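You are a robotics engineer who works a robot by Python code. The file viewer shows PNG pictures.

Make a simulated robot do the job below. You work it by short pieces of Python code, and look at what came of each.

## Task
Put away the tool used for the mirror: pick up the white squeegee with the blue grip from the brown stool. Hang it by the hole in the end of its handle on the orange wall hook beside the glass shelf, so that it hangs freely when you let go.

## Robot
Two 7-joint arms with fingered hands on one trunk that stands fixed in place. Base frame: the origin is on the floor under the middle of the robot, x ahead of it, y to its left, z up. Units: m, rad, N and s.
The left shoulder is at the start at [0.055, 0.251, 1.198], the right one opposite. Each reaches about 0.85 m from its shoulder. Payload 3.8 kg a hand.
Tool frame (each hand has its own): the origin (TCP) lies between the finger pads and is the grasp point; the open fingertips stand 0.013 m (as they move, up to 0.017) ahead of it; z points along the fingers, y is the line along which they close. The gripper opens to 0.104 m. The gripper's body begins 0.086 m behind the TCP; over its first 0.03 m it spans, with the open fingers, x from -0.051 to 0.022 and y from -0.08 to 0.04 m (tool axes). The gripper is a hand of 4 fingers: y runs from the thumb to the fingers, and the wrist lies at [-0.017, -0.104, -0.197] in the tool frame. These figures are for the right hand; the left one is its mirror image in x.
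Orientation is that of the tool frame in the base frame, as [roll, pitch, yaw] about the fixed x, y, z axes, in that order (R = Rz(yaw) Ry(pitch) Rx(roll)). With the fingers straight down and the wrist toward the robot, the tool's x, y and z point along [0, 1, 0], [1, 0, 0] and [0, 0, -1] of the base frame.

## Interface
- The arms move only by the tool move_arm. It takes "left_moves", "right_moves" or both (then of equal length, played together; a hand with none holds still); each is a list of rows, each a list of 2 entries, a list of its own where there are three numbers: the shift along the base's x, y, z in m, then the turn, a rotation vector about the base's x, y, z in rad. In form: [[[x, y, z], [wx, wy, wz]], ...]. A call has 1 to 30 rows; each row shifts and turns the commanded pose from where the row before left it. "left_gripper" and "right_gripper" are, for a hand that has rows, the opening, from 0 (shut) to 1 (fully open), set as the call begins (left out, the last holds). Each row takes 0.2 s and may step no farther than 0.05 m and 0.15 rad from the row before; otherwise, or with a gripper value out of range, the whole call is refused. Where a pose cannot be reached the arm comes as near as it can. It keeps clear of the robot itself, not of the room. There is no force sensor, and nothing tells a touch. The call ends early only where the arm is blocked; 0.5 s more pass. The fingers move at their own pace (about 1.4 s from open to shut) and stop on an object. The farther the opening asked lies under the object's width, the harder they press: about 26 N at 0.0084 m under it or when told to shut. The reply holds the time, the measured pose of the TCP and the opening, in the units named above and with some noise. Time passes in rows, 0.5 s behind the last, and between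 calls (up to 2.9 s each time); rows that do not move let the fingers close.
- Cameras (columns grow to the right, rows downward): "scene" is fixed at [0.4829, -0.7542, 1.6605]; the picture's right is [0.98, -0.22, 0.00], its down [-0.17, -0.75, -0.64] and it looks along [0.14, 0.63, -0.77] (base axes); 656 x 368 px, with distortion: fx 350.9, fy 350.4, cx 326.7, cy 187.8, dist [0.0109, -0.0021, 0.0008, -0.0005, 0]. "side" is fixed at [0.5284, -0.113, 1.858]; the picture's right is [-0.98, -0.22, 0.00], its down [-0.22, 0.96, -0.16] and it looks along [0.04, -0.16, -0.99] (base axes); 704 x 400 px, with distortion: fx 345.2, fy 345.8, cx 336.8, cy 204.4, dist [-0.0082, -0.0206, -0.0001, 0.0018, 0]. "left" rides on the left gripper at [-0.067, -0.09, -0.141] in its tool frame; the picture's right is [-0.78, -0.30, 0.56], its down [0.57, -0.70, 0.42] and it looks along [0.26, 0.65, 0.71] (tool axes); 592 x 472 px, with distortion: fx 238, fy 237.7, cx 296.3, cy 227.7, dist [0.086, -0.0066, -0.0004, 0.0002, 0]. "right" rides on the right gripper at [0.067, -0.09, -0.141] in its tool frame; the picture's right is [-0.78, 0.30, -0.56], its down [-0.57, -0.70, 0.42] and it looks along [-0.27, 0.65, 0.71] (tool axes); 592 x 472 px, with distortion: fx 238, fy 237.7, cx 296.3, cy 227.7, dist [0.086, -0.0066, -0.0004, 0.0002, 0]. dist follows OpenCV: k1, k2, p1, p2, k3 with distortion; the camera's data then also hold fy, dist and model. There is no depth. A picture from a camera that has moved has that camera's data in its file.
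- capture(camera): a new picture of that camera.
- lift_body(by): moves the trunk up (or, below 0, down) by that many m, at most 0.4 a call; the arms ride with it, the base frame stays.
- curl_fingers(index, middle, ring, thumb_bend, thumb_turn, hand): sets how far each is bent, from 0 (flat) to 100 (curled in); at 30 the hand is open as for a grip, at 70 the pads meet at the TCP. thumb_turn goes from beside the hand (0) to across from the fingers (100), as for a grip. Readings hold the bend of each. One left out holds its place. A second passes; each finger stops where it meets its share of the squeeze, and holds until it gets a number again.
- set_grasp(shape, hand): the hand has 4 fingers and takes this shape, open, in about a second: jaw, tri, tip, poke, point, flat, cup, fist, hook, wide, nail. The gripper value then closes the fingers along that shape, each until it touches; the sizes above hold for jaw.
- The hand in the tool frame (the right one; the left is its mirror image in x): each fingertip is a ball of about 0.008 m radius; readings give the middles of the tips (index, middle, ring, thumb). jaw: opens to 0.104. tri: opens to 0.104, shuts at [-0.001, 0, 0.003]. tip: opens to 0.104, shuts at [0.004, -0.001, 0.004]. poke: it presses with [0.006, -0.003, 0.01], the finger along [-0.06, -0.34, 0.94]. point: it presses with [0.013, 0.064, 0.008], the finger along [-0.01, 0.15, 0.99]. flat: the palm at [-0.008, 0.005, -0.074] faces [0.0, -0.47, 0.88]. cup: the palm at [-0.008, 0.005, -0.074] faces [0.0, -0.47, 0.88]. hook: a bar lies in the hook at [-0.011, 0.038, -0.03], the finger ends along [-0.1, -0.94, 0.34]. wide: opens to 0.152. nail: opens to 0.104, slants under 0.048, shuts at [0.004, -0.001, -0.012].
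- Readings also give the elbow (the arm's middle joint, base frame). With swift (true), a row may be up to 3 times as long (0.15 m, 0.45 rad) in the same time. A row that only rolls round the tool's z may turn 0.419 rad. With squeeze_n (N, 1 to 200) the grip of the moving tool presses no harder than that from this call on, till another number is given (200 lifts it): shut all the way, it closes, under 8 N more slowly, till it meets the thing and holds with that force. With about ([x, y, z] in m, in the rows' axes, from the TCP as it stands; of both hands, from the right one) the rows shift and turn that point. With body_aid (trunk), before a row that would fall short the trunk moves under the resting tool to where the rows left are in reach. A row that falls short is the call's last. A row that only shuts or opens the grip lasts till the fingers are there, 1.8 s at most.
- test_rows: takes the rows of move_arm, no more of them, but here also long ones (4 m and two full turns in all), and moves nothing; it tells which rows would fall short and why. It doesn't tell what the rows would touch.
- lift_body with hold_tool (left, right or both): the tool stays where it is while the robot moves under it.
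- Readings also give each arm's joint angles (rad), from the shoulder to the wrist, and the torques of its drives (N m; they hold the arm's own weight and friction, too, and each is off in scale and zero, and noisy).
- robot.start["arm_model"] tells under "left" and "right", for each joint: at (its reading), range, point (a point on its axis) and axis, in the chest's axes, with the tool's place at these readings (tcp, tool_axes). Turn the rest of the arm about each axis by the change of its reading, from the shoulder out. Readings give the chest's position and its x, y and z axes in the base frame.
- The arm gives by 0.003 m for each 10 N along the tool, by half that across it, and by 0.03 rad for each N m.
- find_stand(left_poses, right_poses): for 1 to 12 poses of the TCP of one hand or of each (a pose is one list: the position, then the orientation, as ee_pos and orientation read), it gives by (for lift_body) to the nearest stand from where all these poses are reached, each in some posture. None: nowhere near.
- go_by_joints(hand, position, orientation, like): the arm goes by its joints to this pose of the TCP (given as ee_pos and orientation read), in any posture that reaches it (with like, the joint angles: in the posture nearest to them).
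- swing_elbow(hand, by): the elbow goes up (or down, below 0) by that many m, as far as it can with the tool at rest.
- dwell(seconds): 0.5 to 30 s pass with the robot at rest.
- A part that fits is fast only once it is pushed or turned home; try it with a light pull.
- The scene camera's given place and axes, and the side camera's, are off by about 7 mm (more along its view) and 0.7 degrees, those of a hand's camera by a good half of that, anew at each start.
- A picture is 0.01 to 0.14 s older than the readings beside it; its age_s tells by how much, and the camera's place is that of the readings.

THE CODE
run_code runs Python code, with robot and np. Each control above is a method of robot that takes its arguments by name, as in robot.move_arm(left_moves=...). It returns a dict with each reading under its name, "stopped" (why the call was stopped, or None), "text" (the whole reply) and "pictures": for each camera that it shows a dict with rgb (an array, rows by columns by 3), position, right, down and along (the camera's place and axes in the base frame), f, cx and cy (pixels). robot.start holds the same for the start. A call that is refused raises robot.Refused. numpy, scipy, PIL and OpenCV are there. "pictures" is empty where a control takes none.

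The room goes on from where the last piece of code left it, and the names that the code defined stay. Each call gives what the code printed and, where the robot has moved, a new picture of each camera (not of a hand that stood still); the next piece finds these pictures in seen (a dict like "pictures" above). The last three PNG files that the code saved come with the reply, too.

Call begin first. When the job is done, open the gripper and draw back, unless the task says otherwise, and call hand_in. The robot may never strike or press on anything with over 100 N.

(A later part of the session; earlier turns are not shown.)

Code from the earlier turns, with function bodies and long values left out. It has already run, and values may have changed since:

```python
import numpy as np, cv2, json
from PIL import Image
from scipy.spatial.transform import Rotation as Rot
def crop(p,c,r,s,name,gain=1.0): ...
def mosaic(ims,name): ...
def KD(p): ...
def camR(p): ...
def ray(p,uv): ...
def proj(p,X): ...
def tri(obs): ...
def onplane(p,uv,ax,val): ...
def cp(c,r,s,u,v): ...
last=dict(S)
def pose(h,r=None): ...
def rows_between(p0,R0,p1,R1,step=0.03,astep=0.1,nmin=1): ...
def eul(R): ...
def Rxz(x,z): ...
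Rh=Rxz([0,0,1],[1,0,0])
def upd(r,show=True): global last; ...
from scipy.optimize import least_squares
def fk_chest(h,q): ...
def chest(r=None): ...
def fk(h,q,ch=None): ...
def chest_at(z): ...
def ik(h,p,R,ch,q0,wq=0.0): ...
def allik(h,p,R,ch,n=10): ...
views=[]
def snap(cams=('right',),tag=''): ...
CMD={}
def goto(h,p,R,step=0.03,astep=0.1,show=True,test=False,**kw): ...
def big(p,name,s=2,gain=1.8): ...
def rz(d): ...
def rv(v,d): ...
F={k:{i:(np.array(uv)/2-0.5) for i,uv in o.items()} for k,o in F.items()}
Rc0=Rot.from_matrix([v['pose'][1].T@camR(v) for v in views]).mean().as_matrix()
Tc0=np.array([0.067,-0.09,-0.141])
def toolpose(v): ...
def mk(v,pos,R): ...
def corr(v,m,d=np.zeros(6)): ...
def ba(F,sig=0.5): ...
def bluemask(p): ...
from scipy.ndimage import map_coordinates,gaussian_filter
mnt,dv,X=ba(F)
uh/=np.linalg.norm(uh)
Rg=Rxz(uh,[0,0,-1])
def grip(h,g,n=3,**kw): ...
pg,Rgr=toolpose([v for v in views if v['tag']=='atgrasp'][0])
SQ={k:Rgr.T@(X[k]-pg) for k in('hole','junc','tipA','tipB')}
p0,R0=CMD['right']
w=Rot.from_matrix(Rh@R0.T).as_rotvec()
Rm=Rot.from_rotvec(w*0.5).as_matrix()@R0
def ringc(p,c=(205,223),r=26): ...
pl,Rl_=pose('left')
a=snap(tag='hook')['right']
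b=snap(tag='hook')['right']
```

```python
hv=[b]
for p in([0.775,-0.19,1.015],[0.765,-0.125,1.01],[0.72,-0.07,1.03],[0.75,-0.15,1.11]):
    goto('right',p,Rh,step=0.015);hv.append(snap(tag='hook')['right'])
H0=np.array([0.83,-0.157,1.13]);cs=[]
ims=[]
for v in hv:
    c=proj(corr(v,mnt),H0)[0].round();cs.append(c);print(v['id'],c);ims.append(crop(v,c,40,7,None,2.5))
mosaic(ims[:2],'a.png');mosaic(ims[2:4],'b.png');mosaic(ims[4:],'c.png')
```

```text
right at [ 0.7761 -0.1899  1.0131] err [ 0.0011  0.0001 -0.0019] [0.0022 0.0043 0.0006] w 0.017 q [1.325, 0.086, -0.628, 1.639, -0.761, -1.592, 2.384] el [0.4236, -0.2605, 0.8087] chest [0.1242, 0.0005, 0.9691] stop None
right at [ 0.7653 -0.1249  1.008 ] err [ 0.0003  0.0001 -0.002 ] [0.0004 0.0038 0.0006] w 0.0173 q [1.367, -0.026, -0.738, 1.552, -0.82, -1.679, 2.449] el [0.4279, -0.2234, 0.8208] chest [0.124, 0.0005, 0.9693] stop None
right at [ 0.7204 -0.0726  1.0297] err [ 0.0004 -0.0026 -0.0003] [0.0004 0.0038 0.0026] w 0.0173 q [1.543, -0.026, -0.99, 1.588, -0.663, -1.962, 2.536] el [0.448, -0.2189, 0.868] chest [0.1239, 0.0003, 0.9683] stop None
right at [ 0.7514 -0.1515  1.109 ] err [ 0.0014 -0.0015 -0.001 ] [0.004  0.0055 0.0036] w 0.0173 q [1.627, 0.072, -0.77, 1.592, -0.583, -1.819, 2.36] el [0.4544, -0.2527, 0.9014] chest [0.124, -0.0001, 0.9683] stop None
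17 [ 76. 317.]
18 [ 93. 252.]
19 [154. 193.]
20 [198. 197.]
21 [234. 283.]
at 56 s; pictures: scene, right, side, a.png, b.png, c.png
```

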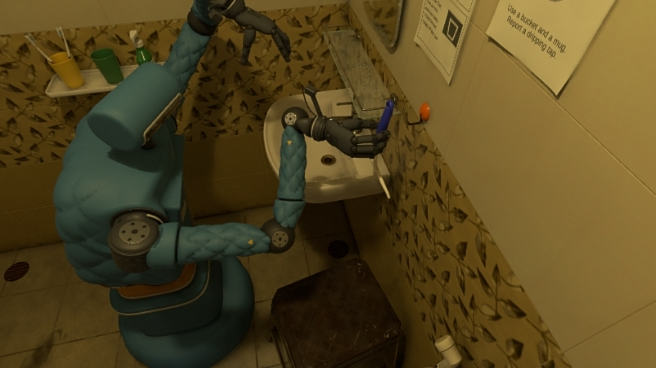

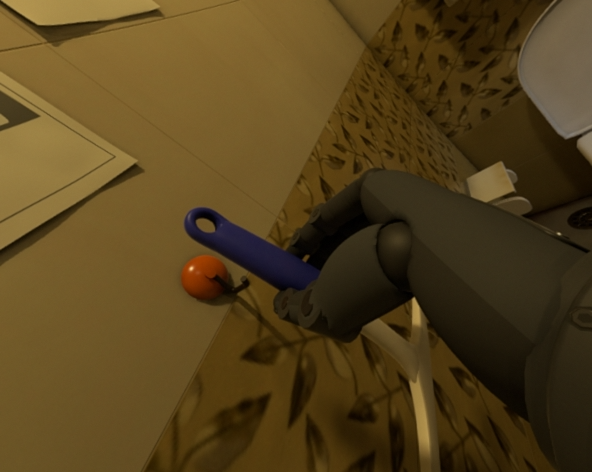

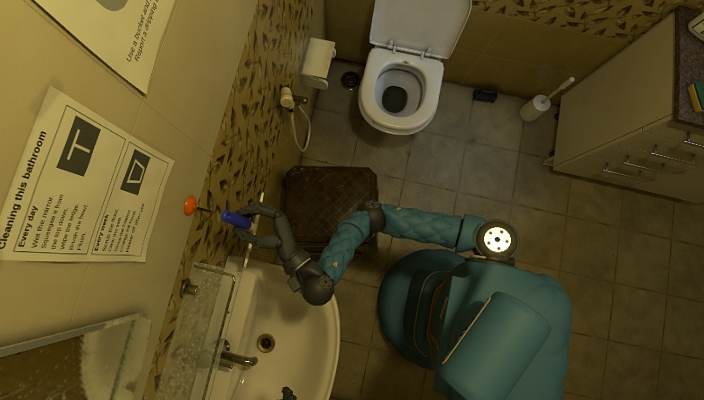

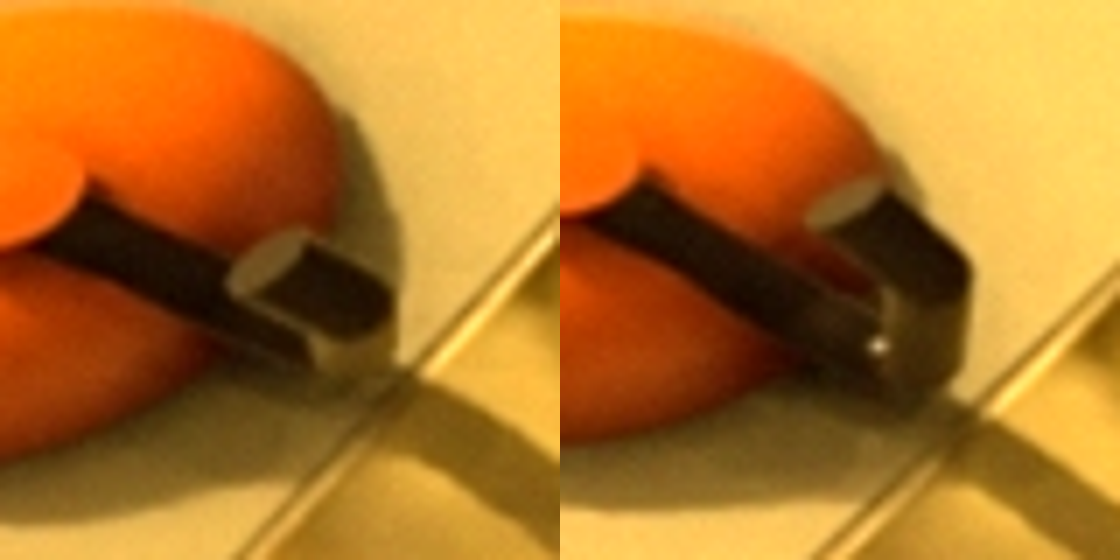

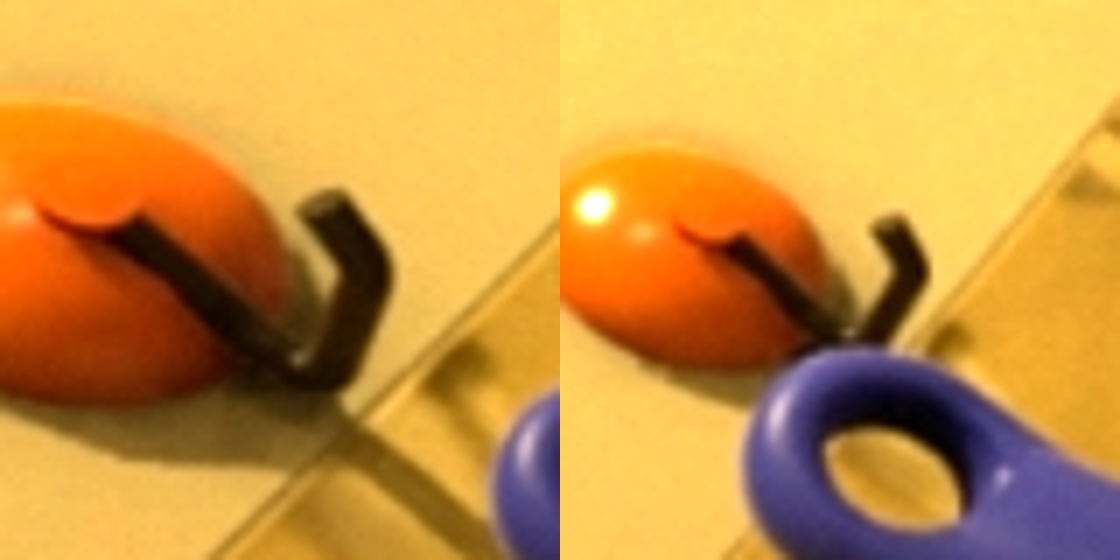

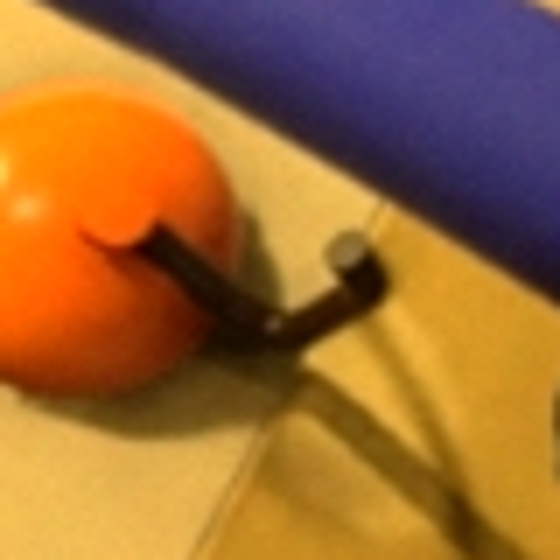

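```python
HF={'tip':{17:(267,263),18:(845-560,203),19:(322,204),20:(887-560,227),21:(347,250)},
'fb':{17:(355,315),18:(928-560,283),19:(368,272),20:(912-560,267),21:(368,283)},
'bb':{18:(905-560,372),19:(320,372),21:(275,337)},
'top':{17:(65,218),18:(618-560,195),19:(125,228),20:(735-560,245),21:(148,240)}}
cc=dict(zip([v['id'] for v in hv],cs))
for k,o in HF.items():
    F['h'+k]={i:np.array(cp(cc[i],40,7,*uv)) for i,uv in o.items()}
    print(k,tri([(corr(views[i],mnt),uv) for i,uv in F['h'+k].items()]))
# wall features
F['tile']={16:np.array((288,594))/2-.5}
F.pop('tile')
mnt2,dv2,X2=ba(F)
for k in X2: print(k,X2[k])
for i in cc: print(i,dv2[i])
print(proj(corr(views[21],mnt2,dv2[21]),X2['htip']))
print('wall',tri([(corr(views[16],mnt2),np.array((288,594))/2-.5),(corr(views[21],mnt2),cp(cc[21],40,7,385,203))]))
crop(views[20],(215,228),35,14,'a.png',2.5)
```

```text
tip (array([ 0.8095, -0.1562,  1.129 ]), [0.0004, 0.0006, 0.0006, 0.0002, 0.0002])
fb (array([ 0.8156, -0.1562,  1.1223]), [0.0009, 0.0002, 0.0008, 0.001, 0.0009])
bb (array([ 0.8444, -0.1564,  1.1237]), [0.0002, 0.0008, 0.0007])
top (array([ 0.8371, -0.1561,  1.148 ]), [0.0003, 0.0013, 0.0005, 0.0004, 0.0008])
mount [ 0.0011  0.0009  0.0001  0.     -0.0074 -0.0064] sd [0.001  0.001  0.0016 0.0034 0.0029 0.0036] rms 0.6330711060446127
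hole [ 0.5516 -0.2127  0.5007]
junc [ 0.6231 -0.3011  0.5142]
tipA [ 0.7677 -0.3195  0.5008]
tipB [ 0.6136 -0.4476  0.5003]
S1 [ 0.7166 -0.2747  0.4891]
S2 [ 0.7259 -0.2012  0.4861]
S3 [ 0.5148 -0.2151  0.489 ]
S4 [ 0.5673 -0.4115  0.4892]
S5 [ 0.6885 -0.1793  0.4903]
corner [0.8412 0.5302 0.017 ]
htip [ 0.8093 -0.156   1.1291]
hfb [ 0.8159 -0.1558  1.1221]
hbb [ 0.8435 -0.1558  1.1235]
htop [ 0.8373 -0.1562  1.1483]
17 [-0.     -0.0003  0.0001  0.0001 -0.      0.    ]
18 [ 0.0002  0.0002 -0.0002 -0.0003  0.0004 -0.    ]
19 [-0.0001 -0.      0.0004  0.0001 -0.0002  0.    ]
20 [ 0.      0.0001  0.     -0.0001 -0.0001  0.0001]
21 [-0.0001 -0.0001 -0.0002  0.0001  0.     -0.0001]
[[243.0429 278.3131]]
wall (array([ 0.9969, -0.2838,  1.1006]), [0.0307, 0.0307])
at 56 s; pictures: a.png
```

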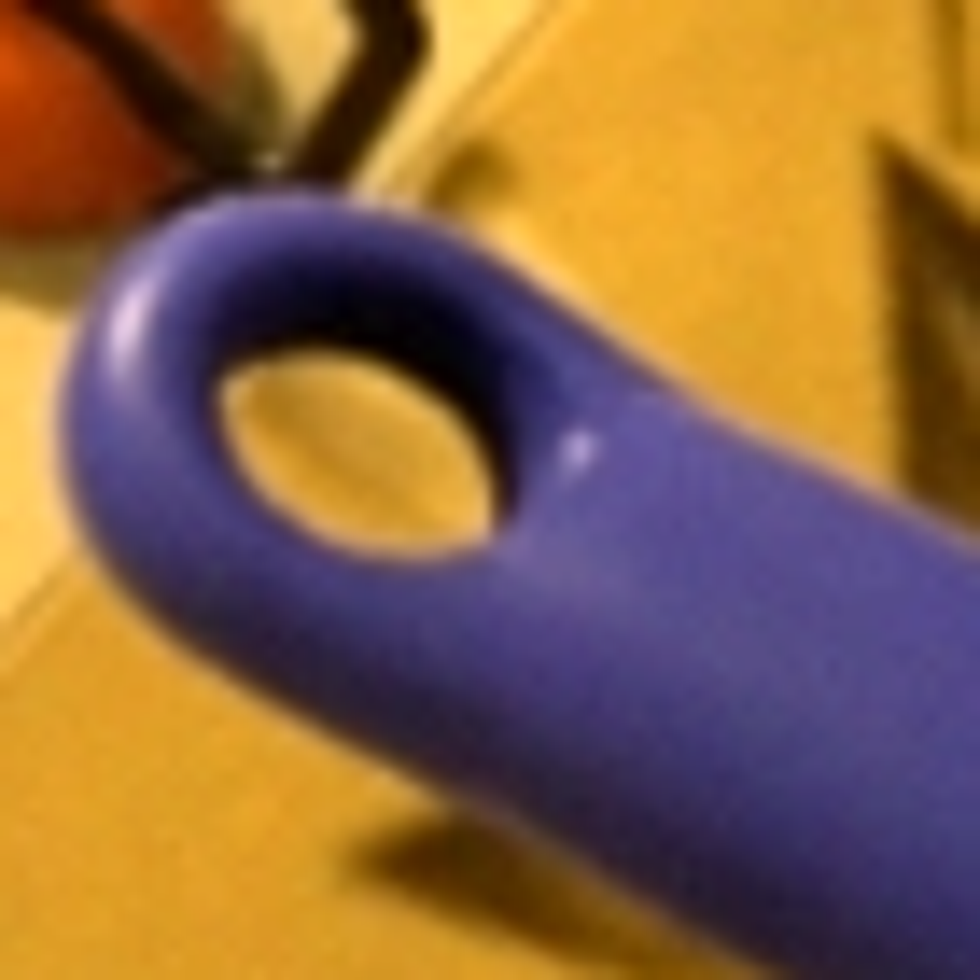

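```python
mnt,dv,X=mnt2,dv2,X2
def edges(p,c,inner):
    im=p['rgb'].astype(float);B=im[...,2]-0.5*im[...,0]-0.2*im[...,1]
    B=gaussian_filter(B,0.4);out=[];inn=[]
    hd=proj(p,p['_h'])[0]-c;ha=np.arctan2(hd[1],hd[0])
    rr=np.arange(0,40,0.1)
    for t in np.radians(np.arange(0,360,10)):
        d=np.array([np.cos(t+ha),np.sin(t+ha)]);pts=c+rr[:,None]*d
        v=map_coordinates(B,[pts[:,1],pts[:,0]],order=3,prefilter=True)
        g=np.gradient(v);im_=np.argmax(v)
        if 80<=np.degrees(t)<=280:
            j=im_+np.argmin(g[im_:im_+110]);out.append(pts[j])
        if inner:
            L=gaussian_filter(im[...,0],0.4);v=map_coordinates(L,[pts[:,1],pts[:,0]],order=3);j=np.argmin(np.gradient(v)[:160]);inn.append(pts[j])
    return np.array(out),np.array(inn).reshape(-1,2)
ph=np.radians(np.arange(0,360,1.5))
def tordist(o,D,C,Rr,R,a,b):
    # signed distance of rays to torus (axis = Rr[:,2]); elliptic tube scaled to round
    s=np.array([1,1,a/b]);o2=((o-C)@Rr)*s;D2=(D@Rr)*s;D2/=np.linalg.norm(D2,axis=1)[:,None]
    ring=np.c_[R*np.cos(ph),R*np.sin(ph),0*ph]-o2
    d=np.linalg.norm(np.cross(ring[None],D2[:,None]),axis=2)
    return d.min(1)-a
E={}
for i in(1,2,3,6,7,8,9):
    c=corr(views[i],mnt,dv.get(i,np.zeros(6)));c['_h']=X['hole']-uh*0.03
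    uv=proj(c,X['hole']-[0,0,0.003])[0];o,n=edges(c,uv,False);E[i]=(c,o,np.array([ray(c,e)[1] for e in o]))
def toolcam(v): return mk(v,Tc0+mnt[:3],Rot.from_rotvec(mnt[3:]).as_matrix()@Rc0)
def inhand_edges(v):
    c=toolcam(v);c['_h']=np.array([0.04,0,0.002]);o,n=edges(c,np.array([205.3,225.2]),True);e=np.r_[o,n]
    return c,e,np.array([ray(c,x)[1] for x in e])
EH=[inhand_edges(views[i]) for i in(17,19,20,21)]
def f(x):
    R,a,b=x[:3];C=x[3:6];Rr=Rg@Rot.from_rotvec([0,x[6],0]).as_matrix();Ct=x[7:10];Rt=Rot.from_rotvec([x[10],x[6]+x[11],0]).as_matrix()
    r=[tordist(c['position']+x[12+3*j:15+3*j],D,C,Rr,R,a,b)/0.0003 for j,(c,o,D) in enumerate(E.values())]
    r+=[tordist(c['position'],D,Ct,Rt,R,a,b)/0.0004 for c,o,D in EH]
    r+=[x[12:]/0.0006,[x[10]/0.06,x[11]/0.03,(x[6]+0.1)/0.06]]
    return np.concatenate(r)
x0=np.r_[0.0105,0.004,0.005,X['hole']-[0,0,0.003],-0.1,0.0735,0,0.008,0,0,np.zeros(21)]
s=least_squares(f,x0,loss='soft_l1',x_scale=np.r_[[1e-3]*6,0.05,[1e-3]*3,0.05,0.05,[1e-3]*21],diff_step=None)
x=s.x;print('R,a,b',x[:3],'C',x[3:6],'tilt',x[6],'Ct',x[7:10],x[10:12],'rms',np.sqrt(np.mean(s.fun**2)))
print(np.sqrt(np.diag(np.linalg.pinv(s.jac.T@s.jac)))[:12])
print('pre-grasp in tool',Rgr.T@(x[3:6]-pg))
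ims=[]
for c,o,D in list(E.values())+EH[:1]:
    m=o.mean(0).round();im=np.array(crop(c,m,30,6,None,2.5))
    for e in o: cv2.circle(im,tuple(int(t) for t in((e-(m-30)+.5)*6)),2,(0,255,0),-1)
    ims.append(Image.fromarray(im))
mosaic(ims[:4],'a.png');mosaic(ims[4:],'b.png')
```

```text
R,a,b [0.0094 0.0033 0.004 ] C [ 0.5512 -0.213   0.4986] tilt 0.014004103235338508 Ct [ 0.0726 -0.0076 -0.0038] [0.1263 0.0014] rms 0.7354424215948608
[0.0001 0.0001 0.0001 0.0004 0.0005 0.0008 0.0215 0.0001 0.0007 0.0012
 0.0141 0.0216]
pre-grasp in tool [ 0.0736 -0.0006  0.0076]
at 56 s; pictures: a.png, b.png
```

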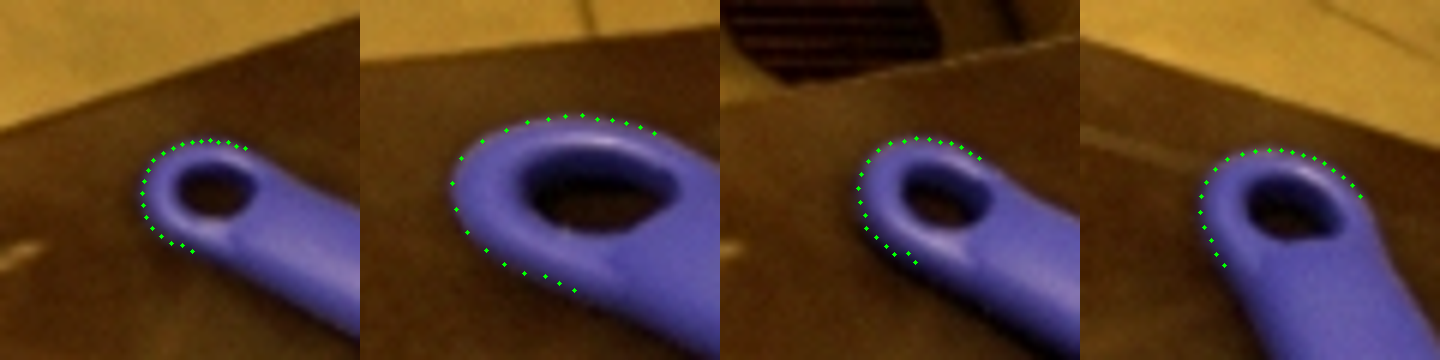

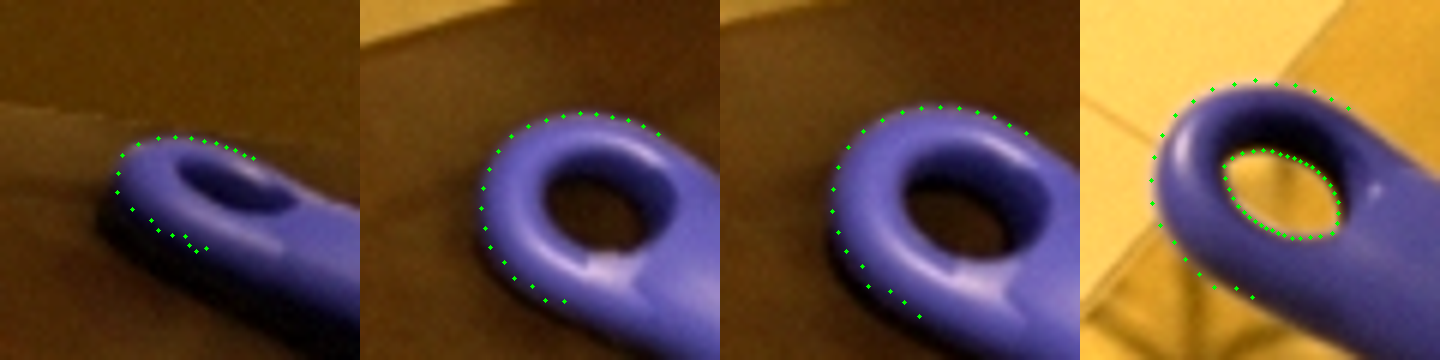

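```python
def warp(c,xw,yaw=0):
    yy,zz=np.meshgrid(np.arange(-0.1,-0.4,-0.001),np.arange(1.1,0.92,-0.001))
    Pn=np.c_[(xw+yaw*(yy+0.16)).ravel(),yy.ravel(),zz.ravel()];uv=proj(c,Pn)
    g=c['rgb'][...,0].astype(float);ok=(uv[:,0]>2)&(uv[:,0]<190+(uv[:,1]-225)*0.5)&(uv[:,1]>2)&(uv[:,1]<470)
    w=map_coordinates(np.log(g+5),[uv[:,1],uv[:,0]],order=1,mode='nearest').reshape(yy.shape)
    return w-gaussian_filter(w,8),ok.reshape(yy.shape)
cvs=[corr(views[i],mnt,dv.get(i,np.zeros(6))) for i in(15,16,17,18,19)]
for xw in np.arange(0.845,0.872,0.003):
    ws=[warp(c,xw) for c in cvs];sc_=[]
    for i in range(4):
        for j in range(i+1,5):
            m=ws[i][1]&ws[j][1]
            if m.sum()>1500: sc_.append(np.corrcoef(ws[i][0][m],ws[j][0][m])[0,1])
    print(round(xw,3),np.round(sc_,2))
def holepix(v):
    c,e,D=inhand_edges(v);n=e[-36:].astype(np.float32);el=cv2.fitEllipse(n);return np.array(el[0]),el[1]
for i in(16,17,19,20,21): print(i,holepix(views[i]))
ct=toolcam(views[21]);o,d=ray(ct,holepix(views[21])[0]);Cpre=np.array([0.0736,-0.0006,0.0082])
Ct=o+d*((Cpre-o)@d);print('Ct',Ct,d)
def Rp(th): return rv([0,1,0],th)@Rh
def ringto(c,th,**kw):
    R=Rp(th);return goto('right',np.array(c)-R@Ct,R,**kw)
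ringto([0.785,-0.156,1.137],15,step=0.012,astep=0.05)
pre=snap(('right','side','scene'),tag='pre')
p,R=toolpose(pre['right']);print('ring',p+R@Ct)
mosaic([crop(pre['scene'],(412,122),25,12,None,1.8),crop(pre['side'],(207,210),25,12,None,1.8)],'a.png')
crop(pre['right'],(190,230),60,8,'b.png',2.2)
```

```text
0.845 [0.85 0.95 0.76 0.93 0.81 0.84]
0.848 [0.95 0.96 0.83 0.94 0.87 0.88]
0.851 [0.98 0.91 0.8  0.93 0.84 0.88]
0.854 [0.94 0.82 0.68 0.91 0.7  0.83]
0.857 [0.84 0.7  0.51 0.88 0.54 0.76]
0.86 [0.72 0.57 0.34 0.83 0.38 0.67]
0.863 [0.61 0.43 0.19 0.78 0.27 0.57]
0.866 [0.51 0.31 0.09 0.73 0.2  0.48]
0.869 [0.42 0.2  0.02 0.67 0.17 0.4 ]
0.872 [ 0.36  0.11 -0.01  0.62  0.16  0.33]
16 (array([205.3069, 225.0206]), (12.507113456726074, 20.77572250366211))
17 (array([205.3401, 224.9355]), (12.479750633239746, 20.682159423828125))
19 (array([205.2901, 224.9247]), (12.516219139099121, 20.74272346496582))
20 (array([205.135 , 225.0704]), (12.66975212097168, 20.76429557800293))
21 (array([205.2105, 225.0251]), (12.547271728515625, 20.846696853637695))
Ct [ 0.0731 -0.0008  0.0083] [0.0288 0.5088 0.8604]
right at [ 0.7574 -0.1573  1.0667] err [-0.0006 -0.0005 -0.0018] [0.0009 0.002  0.0035] w 0.0174 q [1.635, 0.054, -0.724, 1.548, -0.459, -1.927, 2.217] el [0.455, -0.2485, 0.9014] chest [0.1242, 0.0001, 0.968] stop None
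ring [ 0.785  -0.1562  1.1357]
at 58 s; pictures: scene, right, side, a.png, b.png
```

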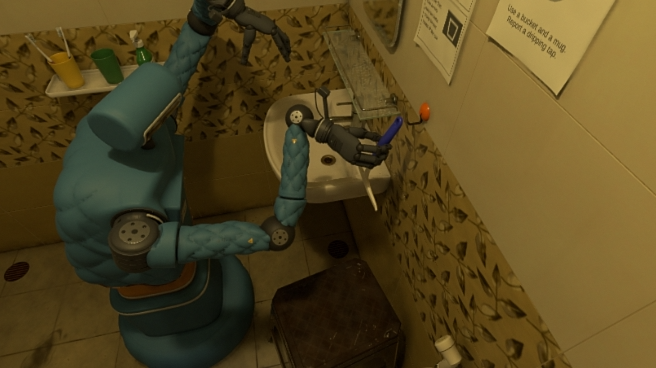

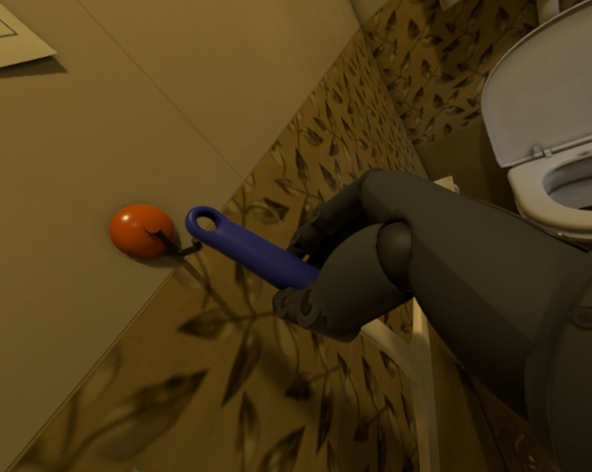

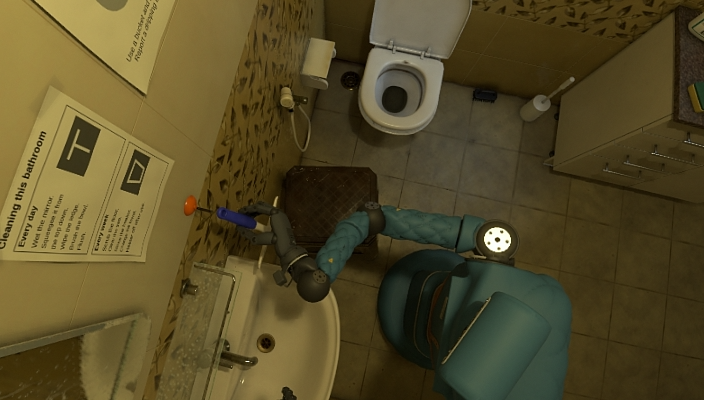

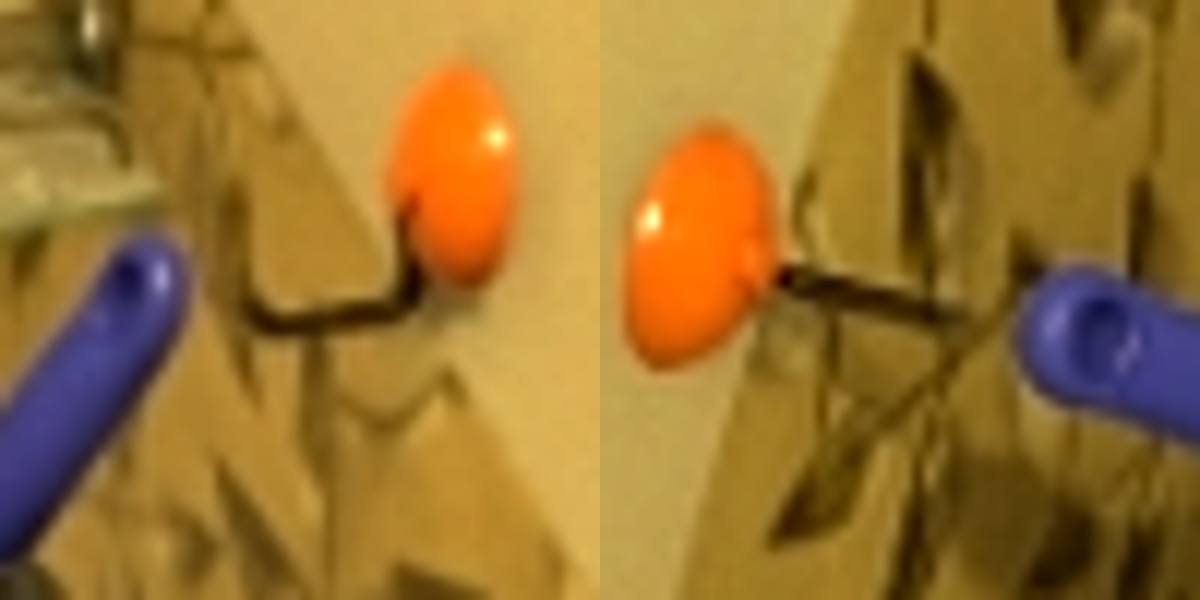

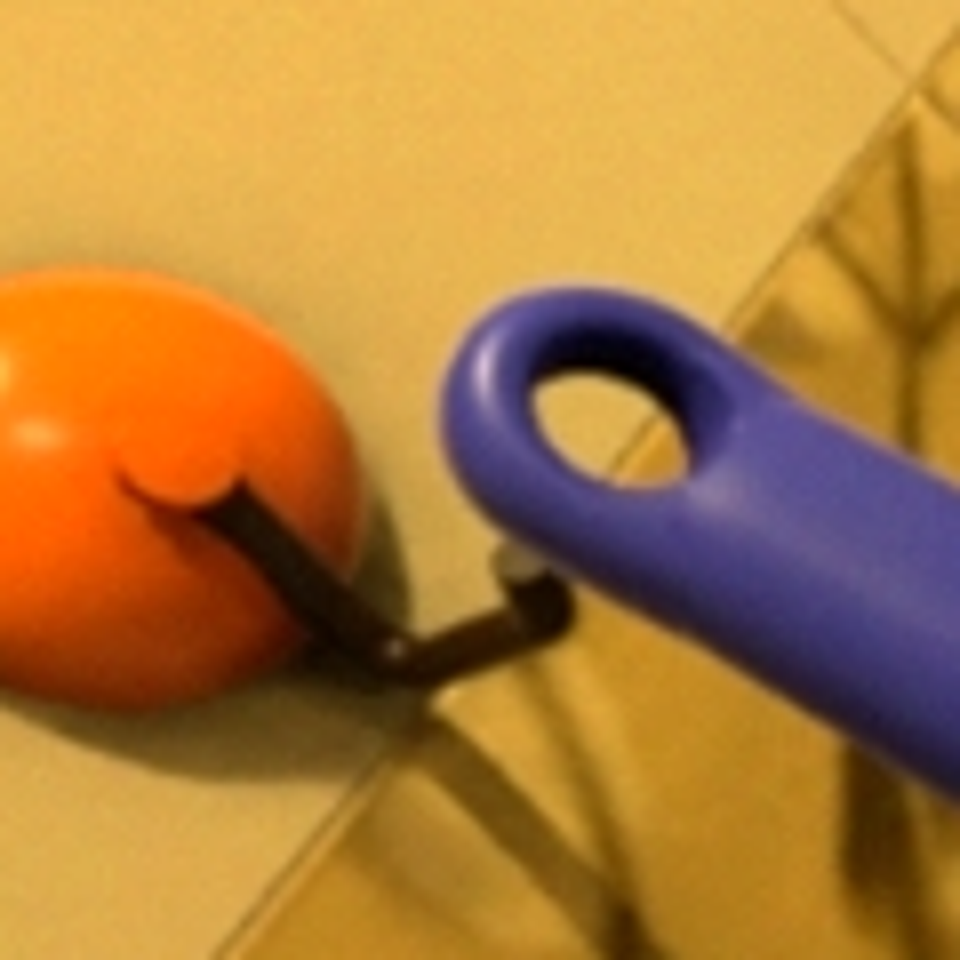

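```python
HK=np.array([X['htip'],X['hfb'],X['hbb'],X['htop']])
def ringnow(v):
    hp=holepix(v)[0];o,d=ray(toolcam(v),hp);return o+d*((Cpre-o)@d),hp
def overlay(c,cen,r,s,ringC,Rt,off=(0,0),gain=1.8):
    im=np.array(crop(c,cen,r,s,None,gain));o=np.array([int(cen[0]-r),int(cen[1]-r)])
    def T(Pn): return ((proj(c,Pn)+off-o+.5)*s).astype(np.int32)
    cv2.polylines(im,[T(HK)],False,(0,255,0),1)
    t=np.radians(np.arange(0,361,15))
    for rad in(0.0135,):
        cv2.polylines(im,[T(ringC+(np.c_[np.cos(t),np.sin(t),0*t]*rad)@Rt.T)],False,(255,255,255),1)
    cv2.circle(im,tuple(int(a) for a in T(ringC)[0]),3,(255,0,0),-1)
    return Image.fromarray(im)
Cn,hp=ringnow(pre['right']);print(Cn,hp)
p,R=toolpose(pre['right']);rc=p+R@Cn;Rt=R@rv([0,1,0],-5);print(rc)
offs={'scene':np.array(cp((412,122),25,12,335,317))-proj(pre['scene'],(HK[1]+HK[2])/2)[0],
      'side':np.array(cp((207,210),25,12,780-600,276))-proj(pre['side'],HK[3]*0.5+HK[2]*0.5)[0]}
print(offs)
mosaic([overlay(pre['scene'],(412,122),22,14,rc,Rt,offs['scene']),overlay(pre['side'],(207,210),22,14,rc,Rt,offs['side'])],'a.png')
overlay(corr(pre['right'],mnt),(190,230),50,8,rc,Rt,gain=2.2).save('b.png')
```

```text
[0.0735 0.0002 0.0077] [205.7968 223.3181]
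[ 0.7846 -0.1572  1.1363]
{'scene': array([1.4675, 1.926 ]), 'side': array([-1.5896,  0.6369])}
at 58 s; pictures: a.png, b.png
```

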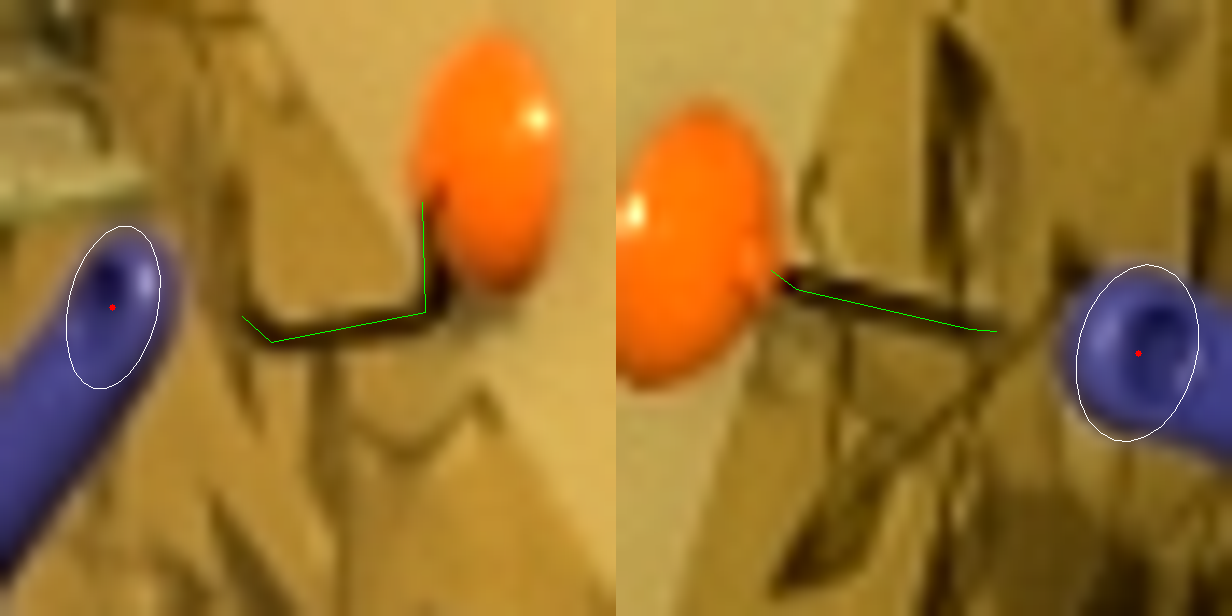

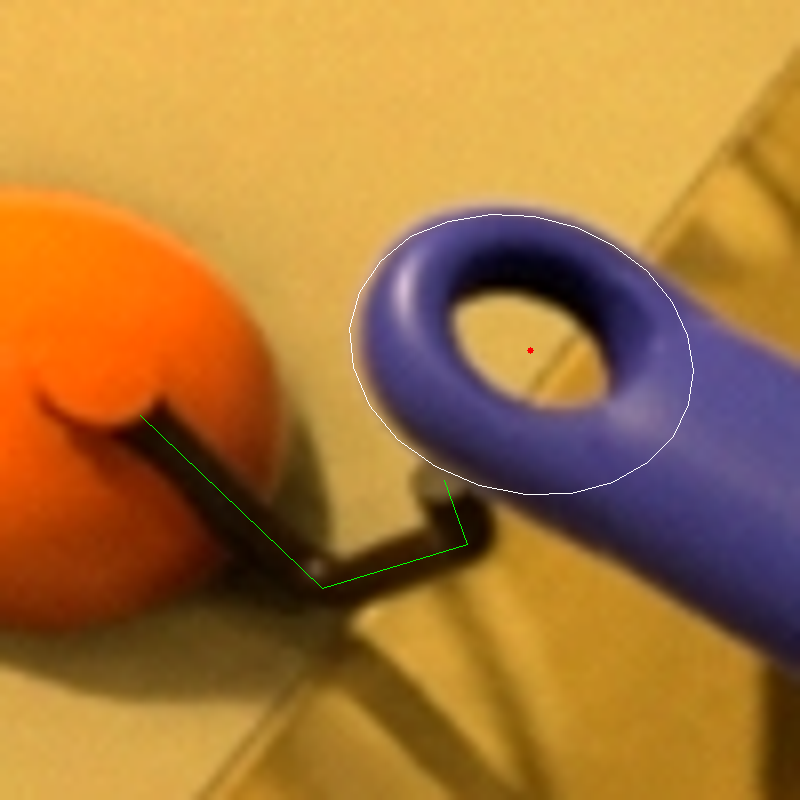

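```python
Ct=Cn.copy();bias=np.array([0.0004,0.0002,0.0013])
def step(c,th,name='a.png',st=0.004):
    ringto(np.array(c)+bias,th,step=st,astep=0.03)
    s=snap(('right','side','scene'),tag='ins')
    p,R=toolpose(s['right']);rc=p+R@Ct;Rt=R@rv([0,1,0],-5);print('ring',rc,'tq',last['right_joint torques'])
    mosaic([overlay(corr(s['right'],mnt),(198,228),40,8,rc,Rt,gain=2.2),crop(s['right'],(198,228),40,8,None,2.6)],name)
    mosaic([crop(s['scene'],(412,122),22,12,None,1.8),crop(s['side'],(207,210),22,12,None,1.8)],'s_'+name)
    return s
s1=step([0.801,-0.156,1.1325],15)
```

```text
right at [ 0.7769 -0.1564  1.0642] err [ 0.002  -0.0008 -0.0006] [-0.0004 -0.      0.0005] w 0.0172 q [1.642, 0.037, -0.719, 1.47, -0.461, -1.869, 2.241] el [0.4566, -0.2421, 0.907] chest [0.1243, 0.0001, 0.968] stop None
ring [ 0.8029 -0.1562  1.1331] tq [17.51, -1.5, 4.09, 2.5, -0.76, 0.83, -0.06]
at 59 s; pictures: scene, right, side, a.png, s_a.png
```

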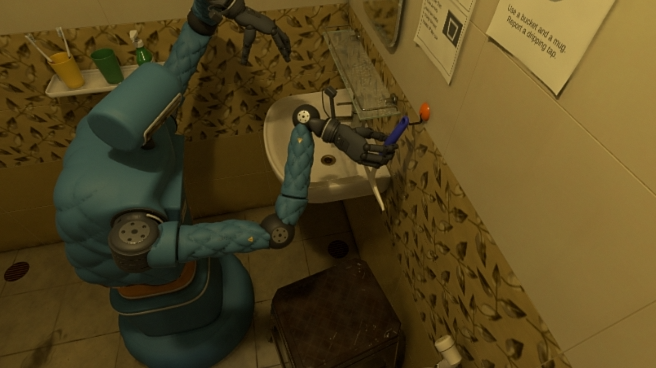

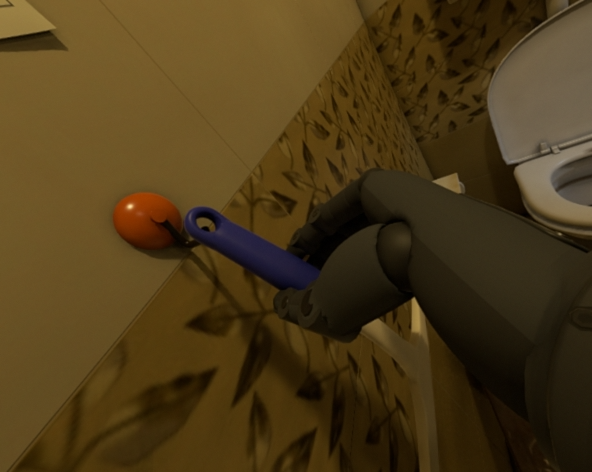

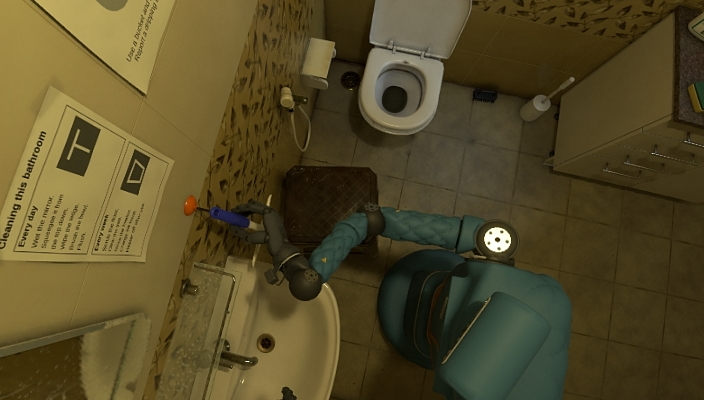

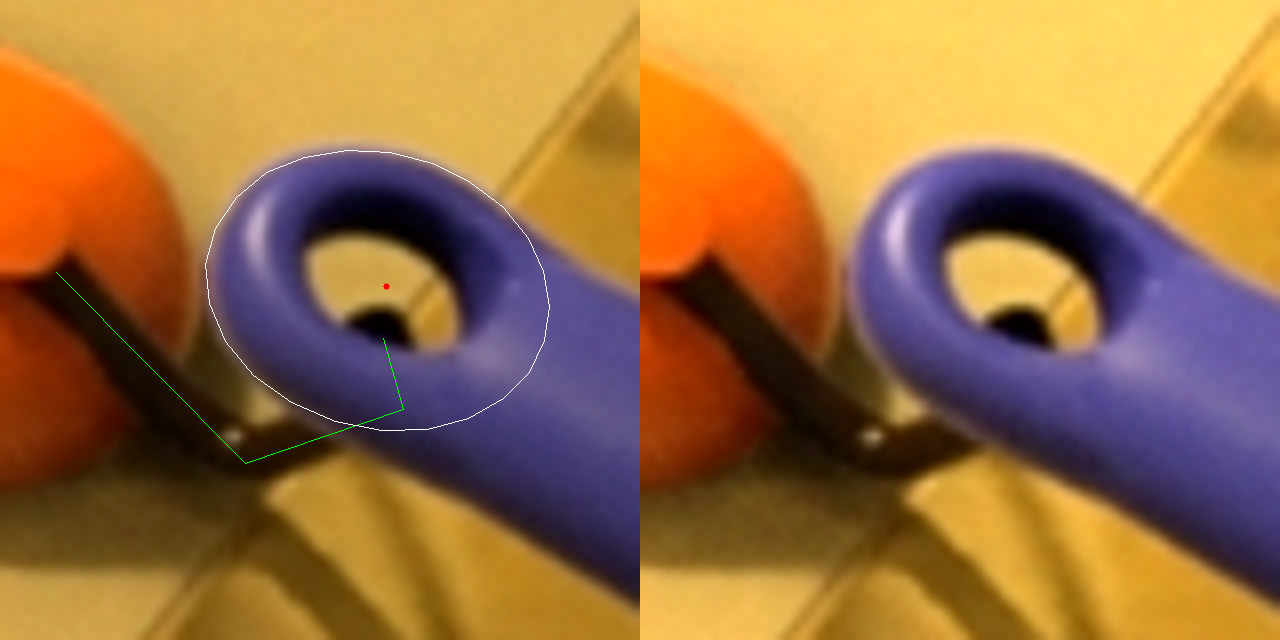

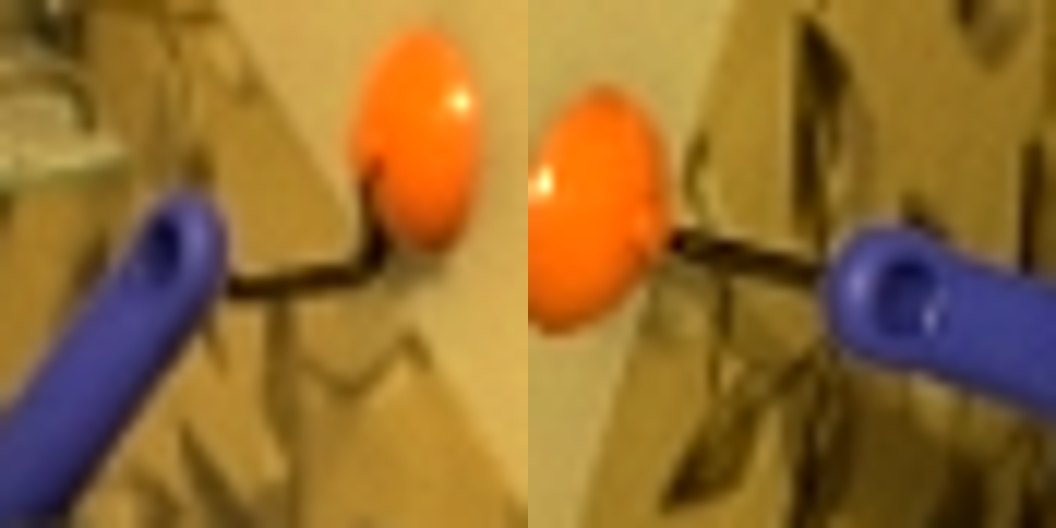

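```python
bias=np.array([-0.0008,0.0005,0.0007])
s2=step([0.8105,-0.156,1.1272],15,st=0.003)
```

```text
right at [ 0.7844 -0.1548  1.0575] err [ 0.0012  0.0005 -0.0014] [-0.0004 -0.      0.0005] w 0.0172 q [1.648, 0.042, -0.737, 1.44, -0.445, -1.848, 2.271] el [0.4545, -0.2441, 0.9062] chest [0.1253, 0.0002, 0.9685] stop None
ring [ 0.8117 -0.1553  1.1265] tq [17.27, -0.6, 4.06, 2.63, -0.78, 0.87, -0.06]
at 61 s; pictures: scene, right, side, a.png, s_a.png
```

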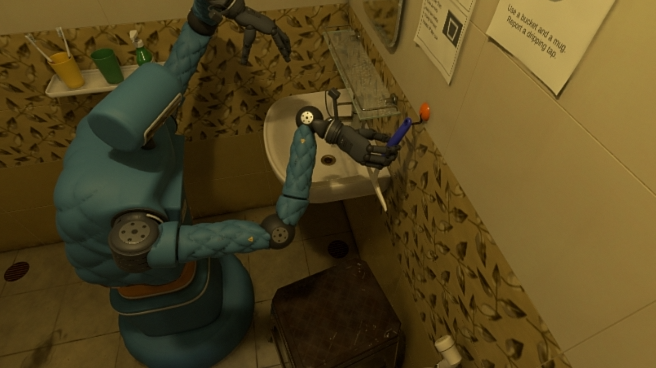

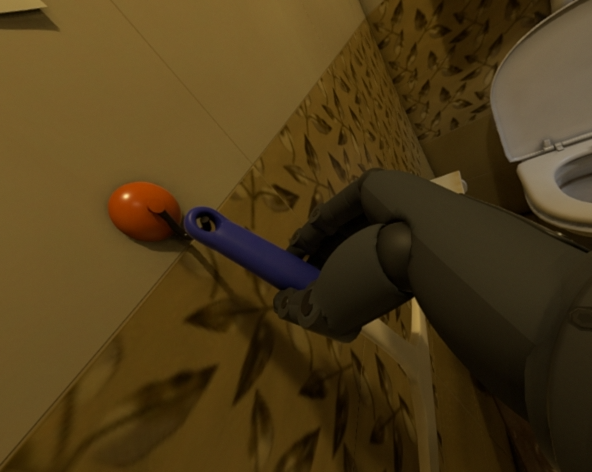

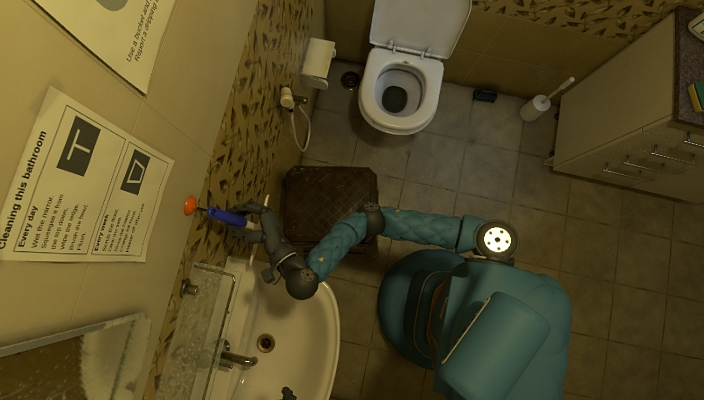

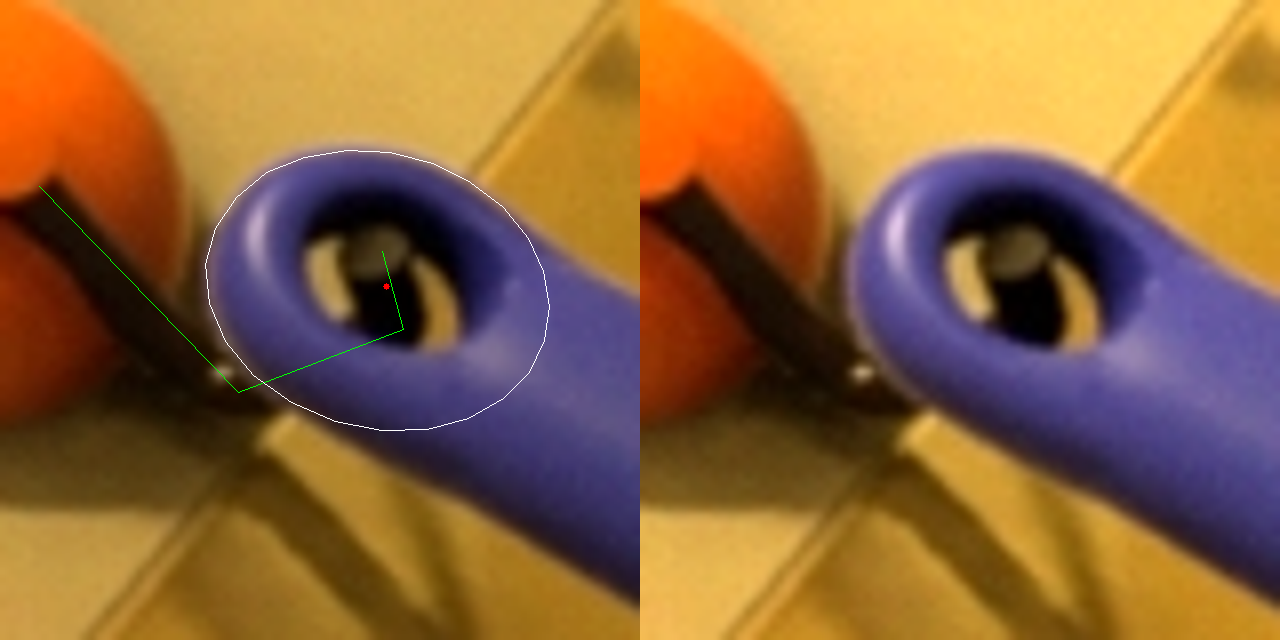

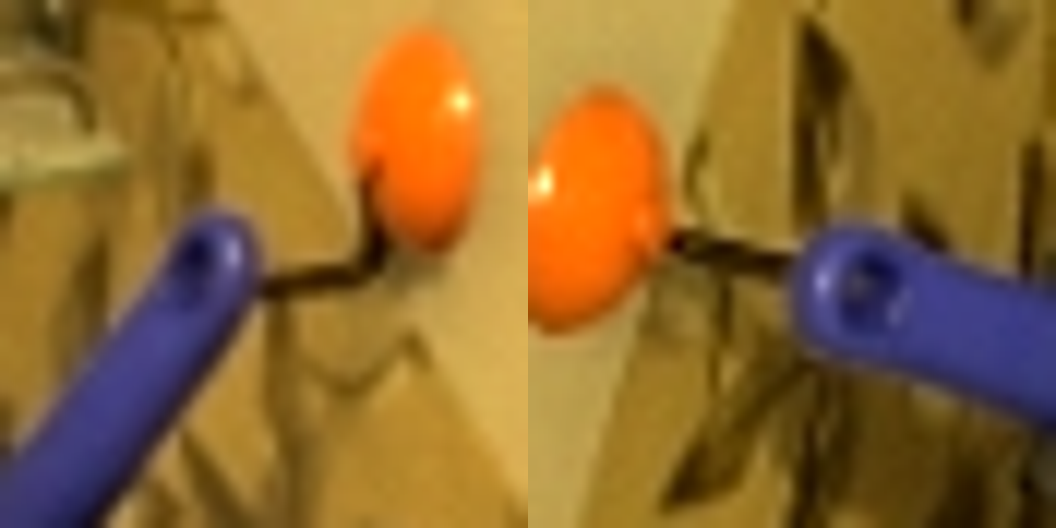

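```python
bias=np.array([-0.0012,0.0001,0.001])
ringto(np.array([0.8165,-0.156,1.1235])+bias,15,step=0.003)
s3=step([0.823,-0.156,1.1225],11,st=0.003)
```

```text
right at [ 0.7904 -0.1565  1.0546] err [ 0.0016 -0.0008 -0.0009] [-0.0004 -0.      0.0005] w 0.0172 q [1.646, 0.04, -0.733, 1.415, -0.445, -1.827, 2.278] el [0.4588, -0.2444, 0.905] chest [0.1253, 0.0001, 0.9685] stop None
right at [ 0.8016 -0.155   1.0512] err [ 0.0014  0.0007 -0.0016] [-0.0029  0.0048  0.0017] w 0.017 q [1.625, 0.042, -0.749, 1.388, -0.483, -1.756, 2.344] el [0.4529, -0.2445, 0.8982] chest [0.1252, 0.0002, 0.9685] stop None
ring [ 0.8232 -0.1556  1.1221] tq [17.38, -0.97, 3.67, 2.6, -0.96, 0.89, 0.02]
at 63 s; pictures: scene, right, side, a.png, s_a.png
```

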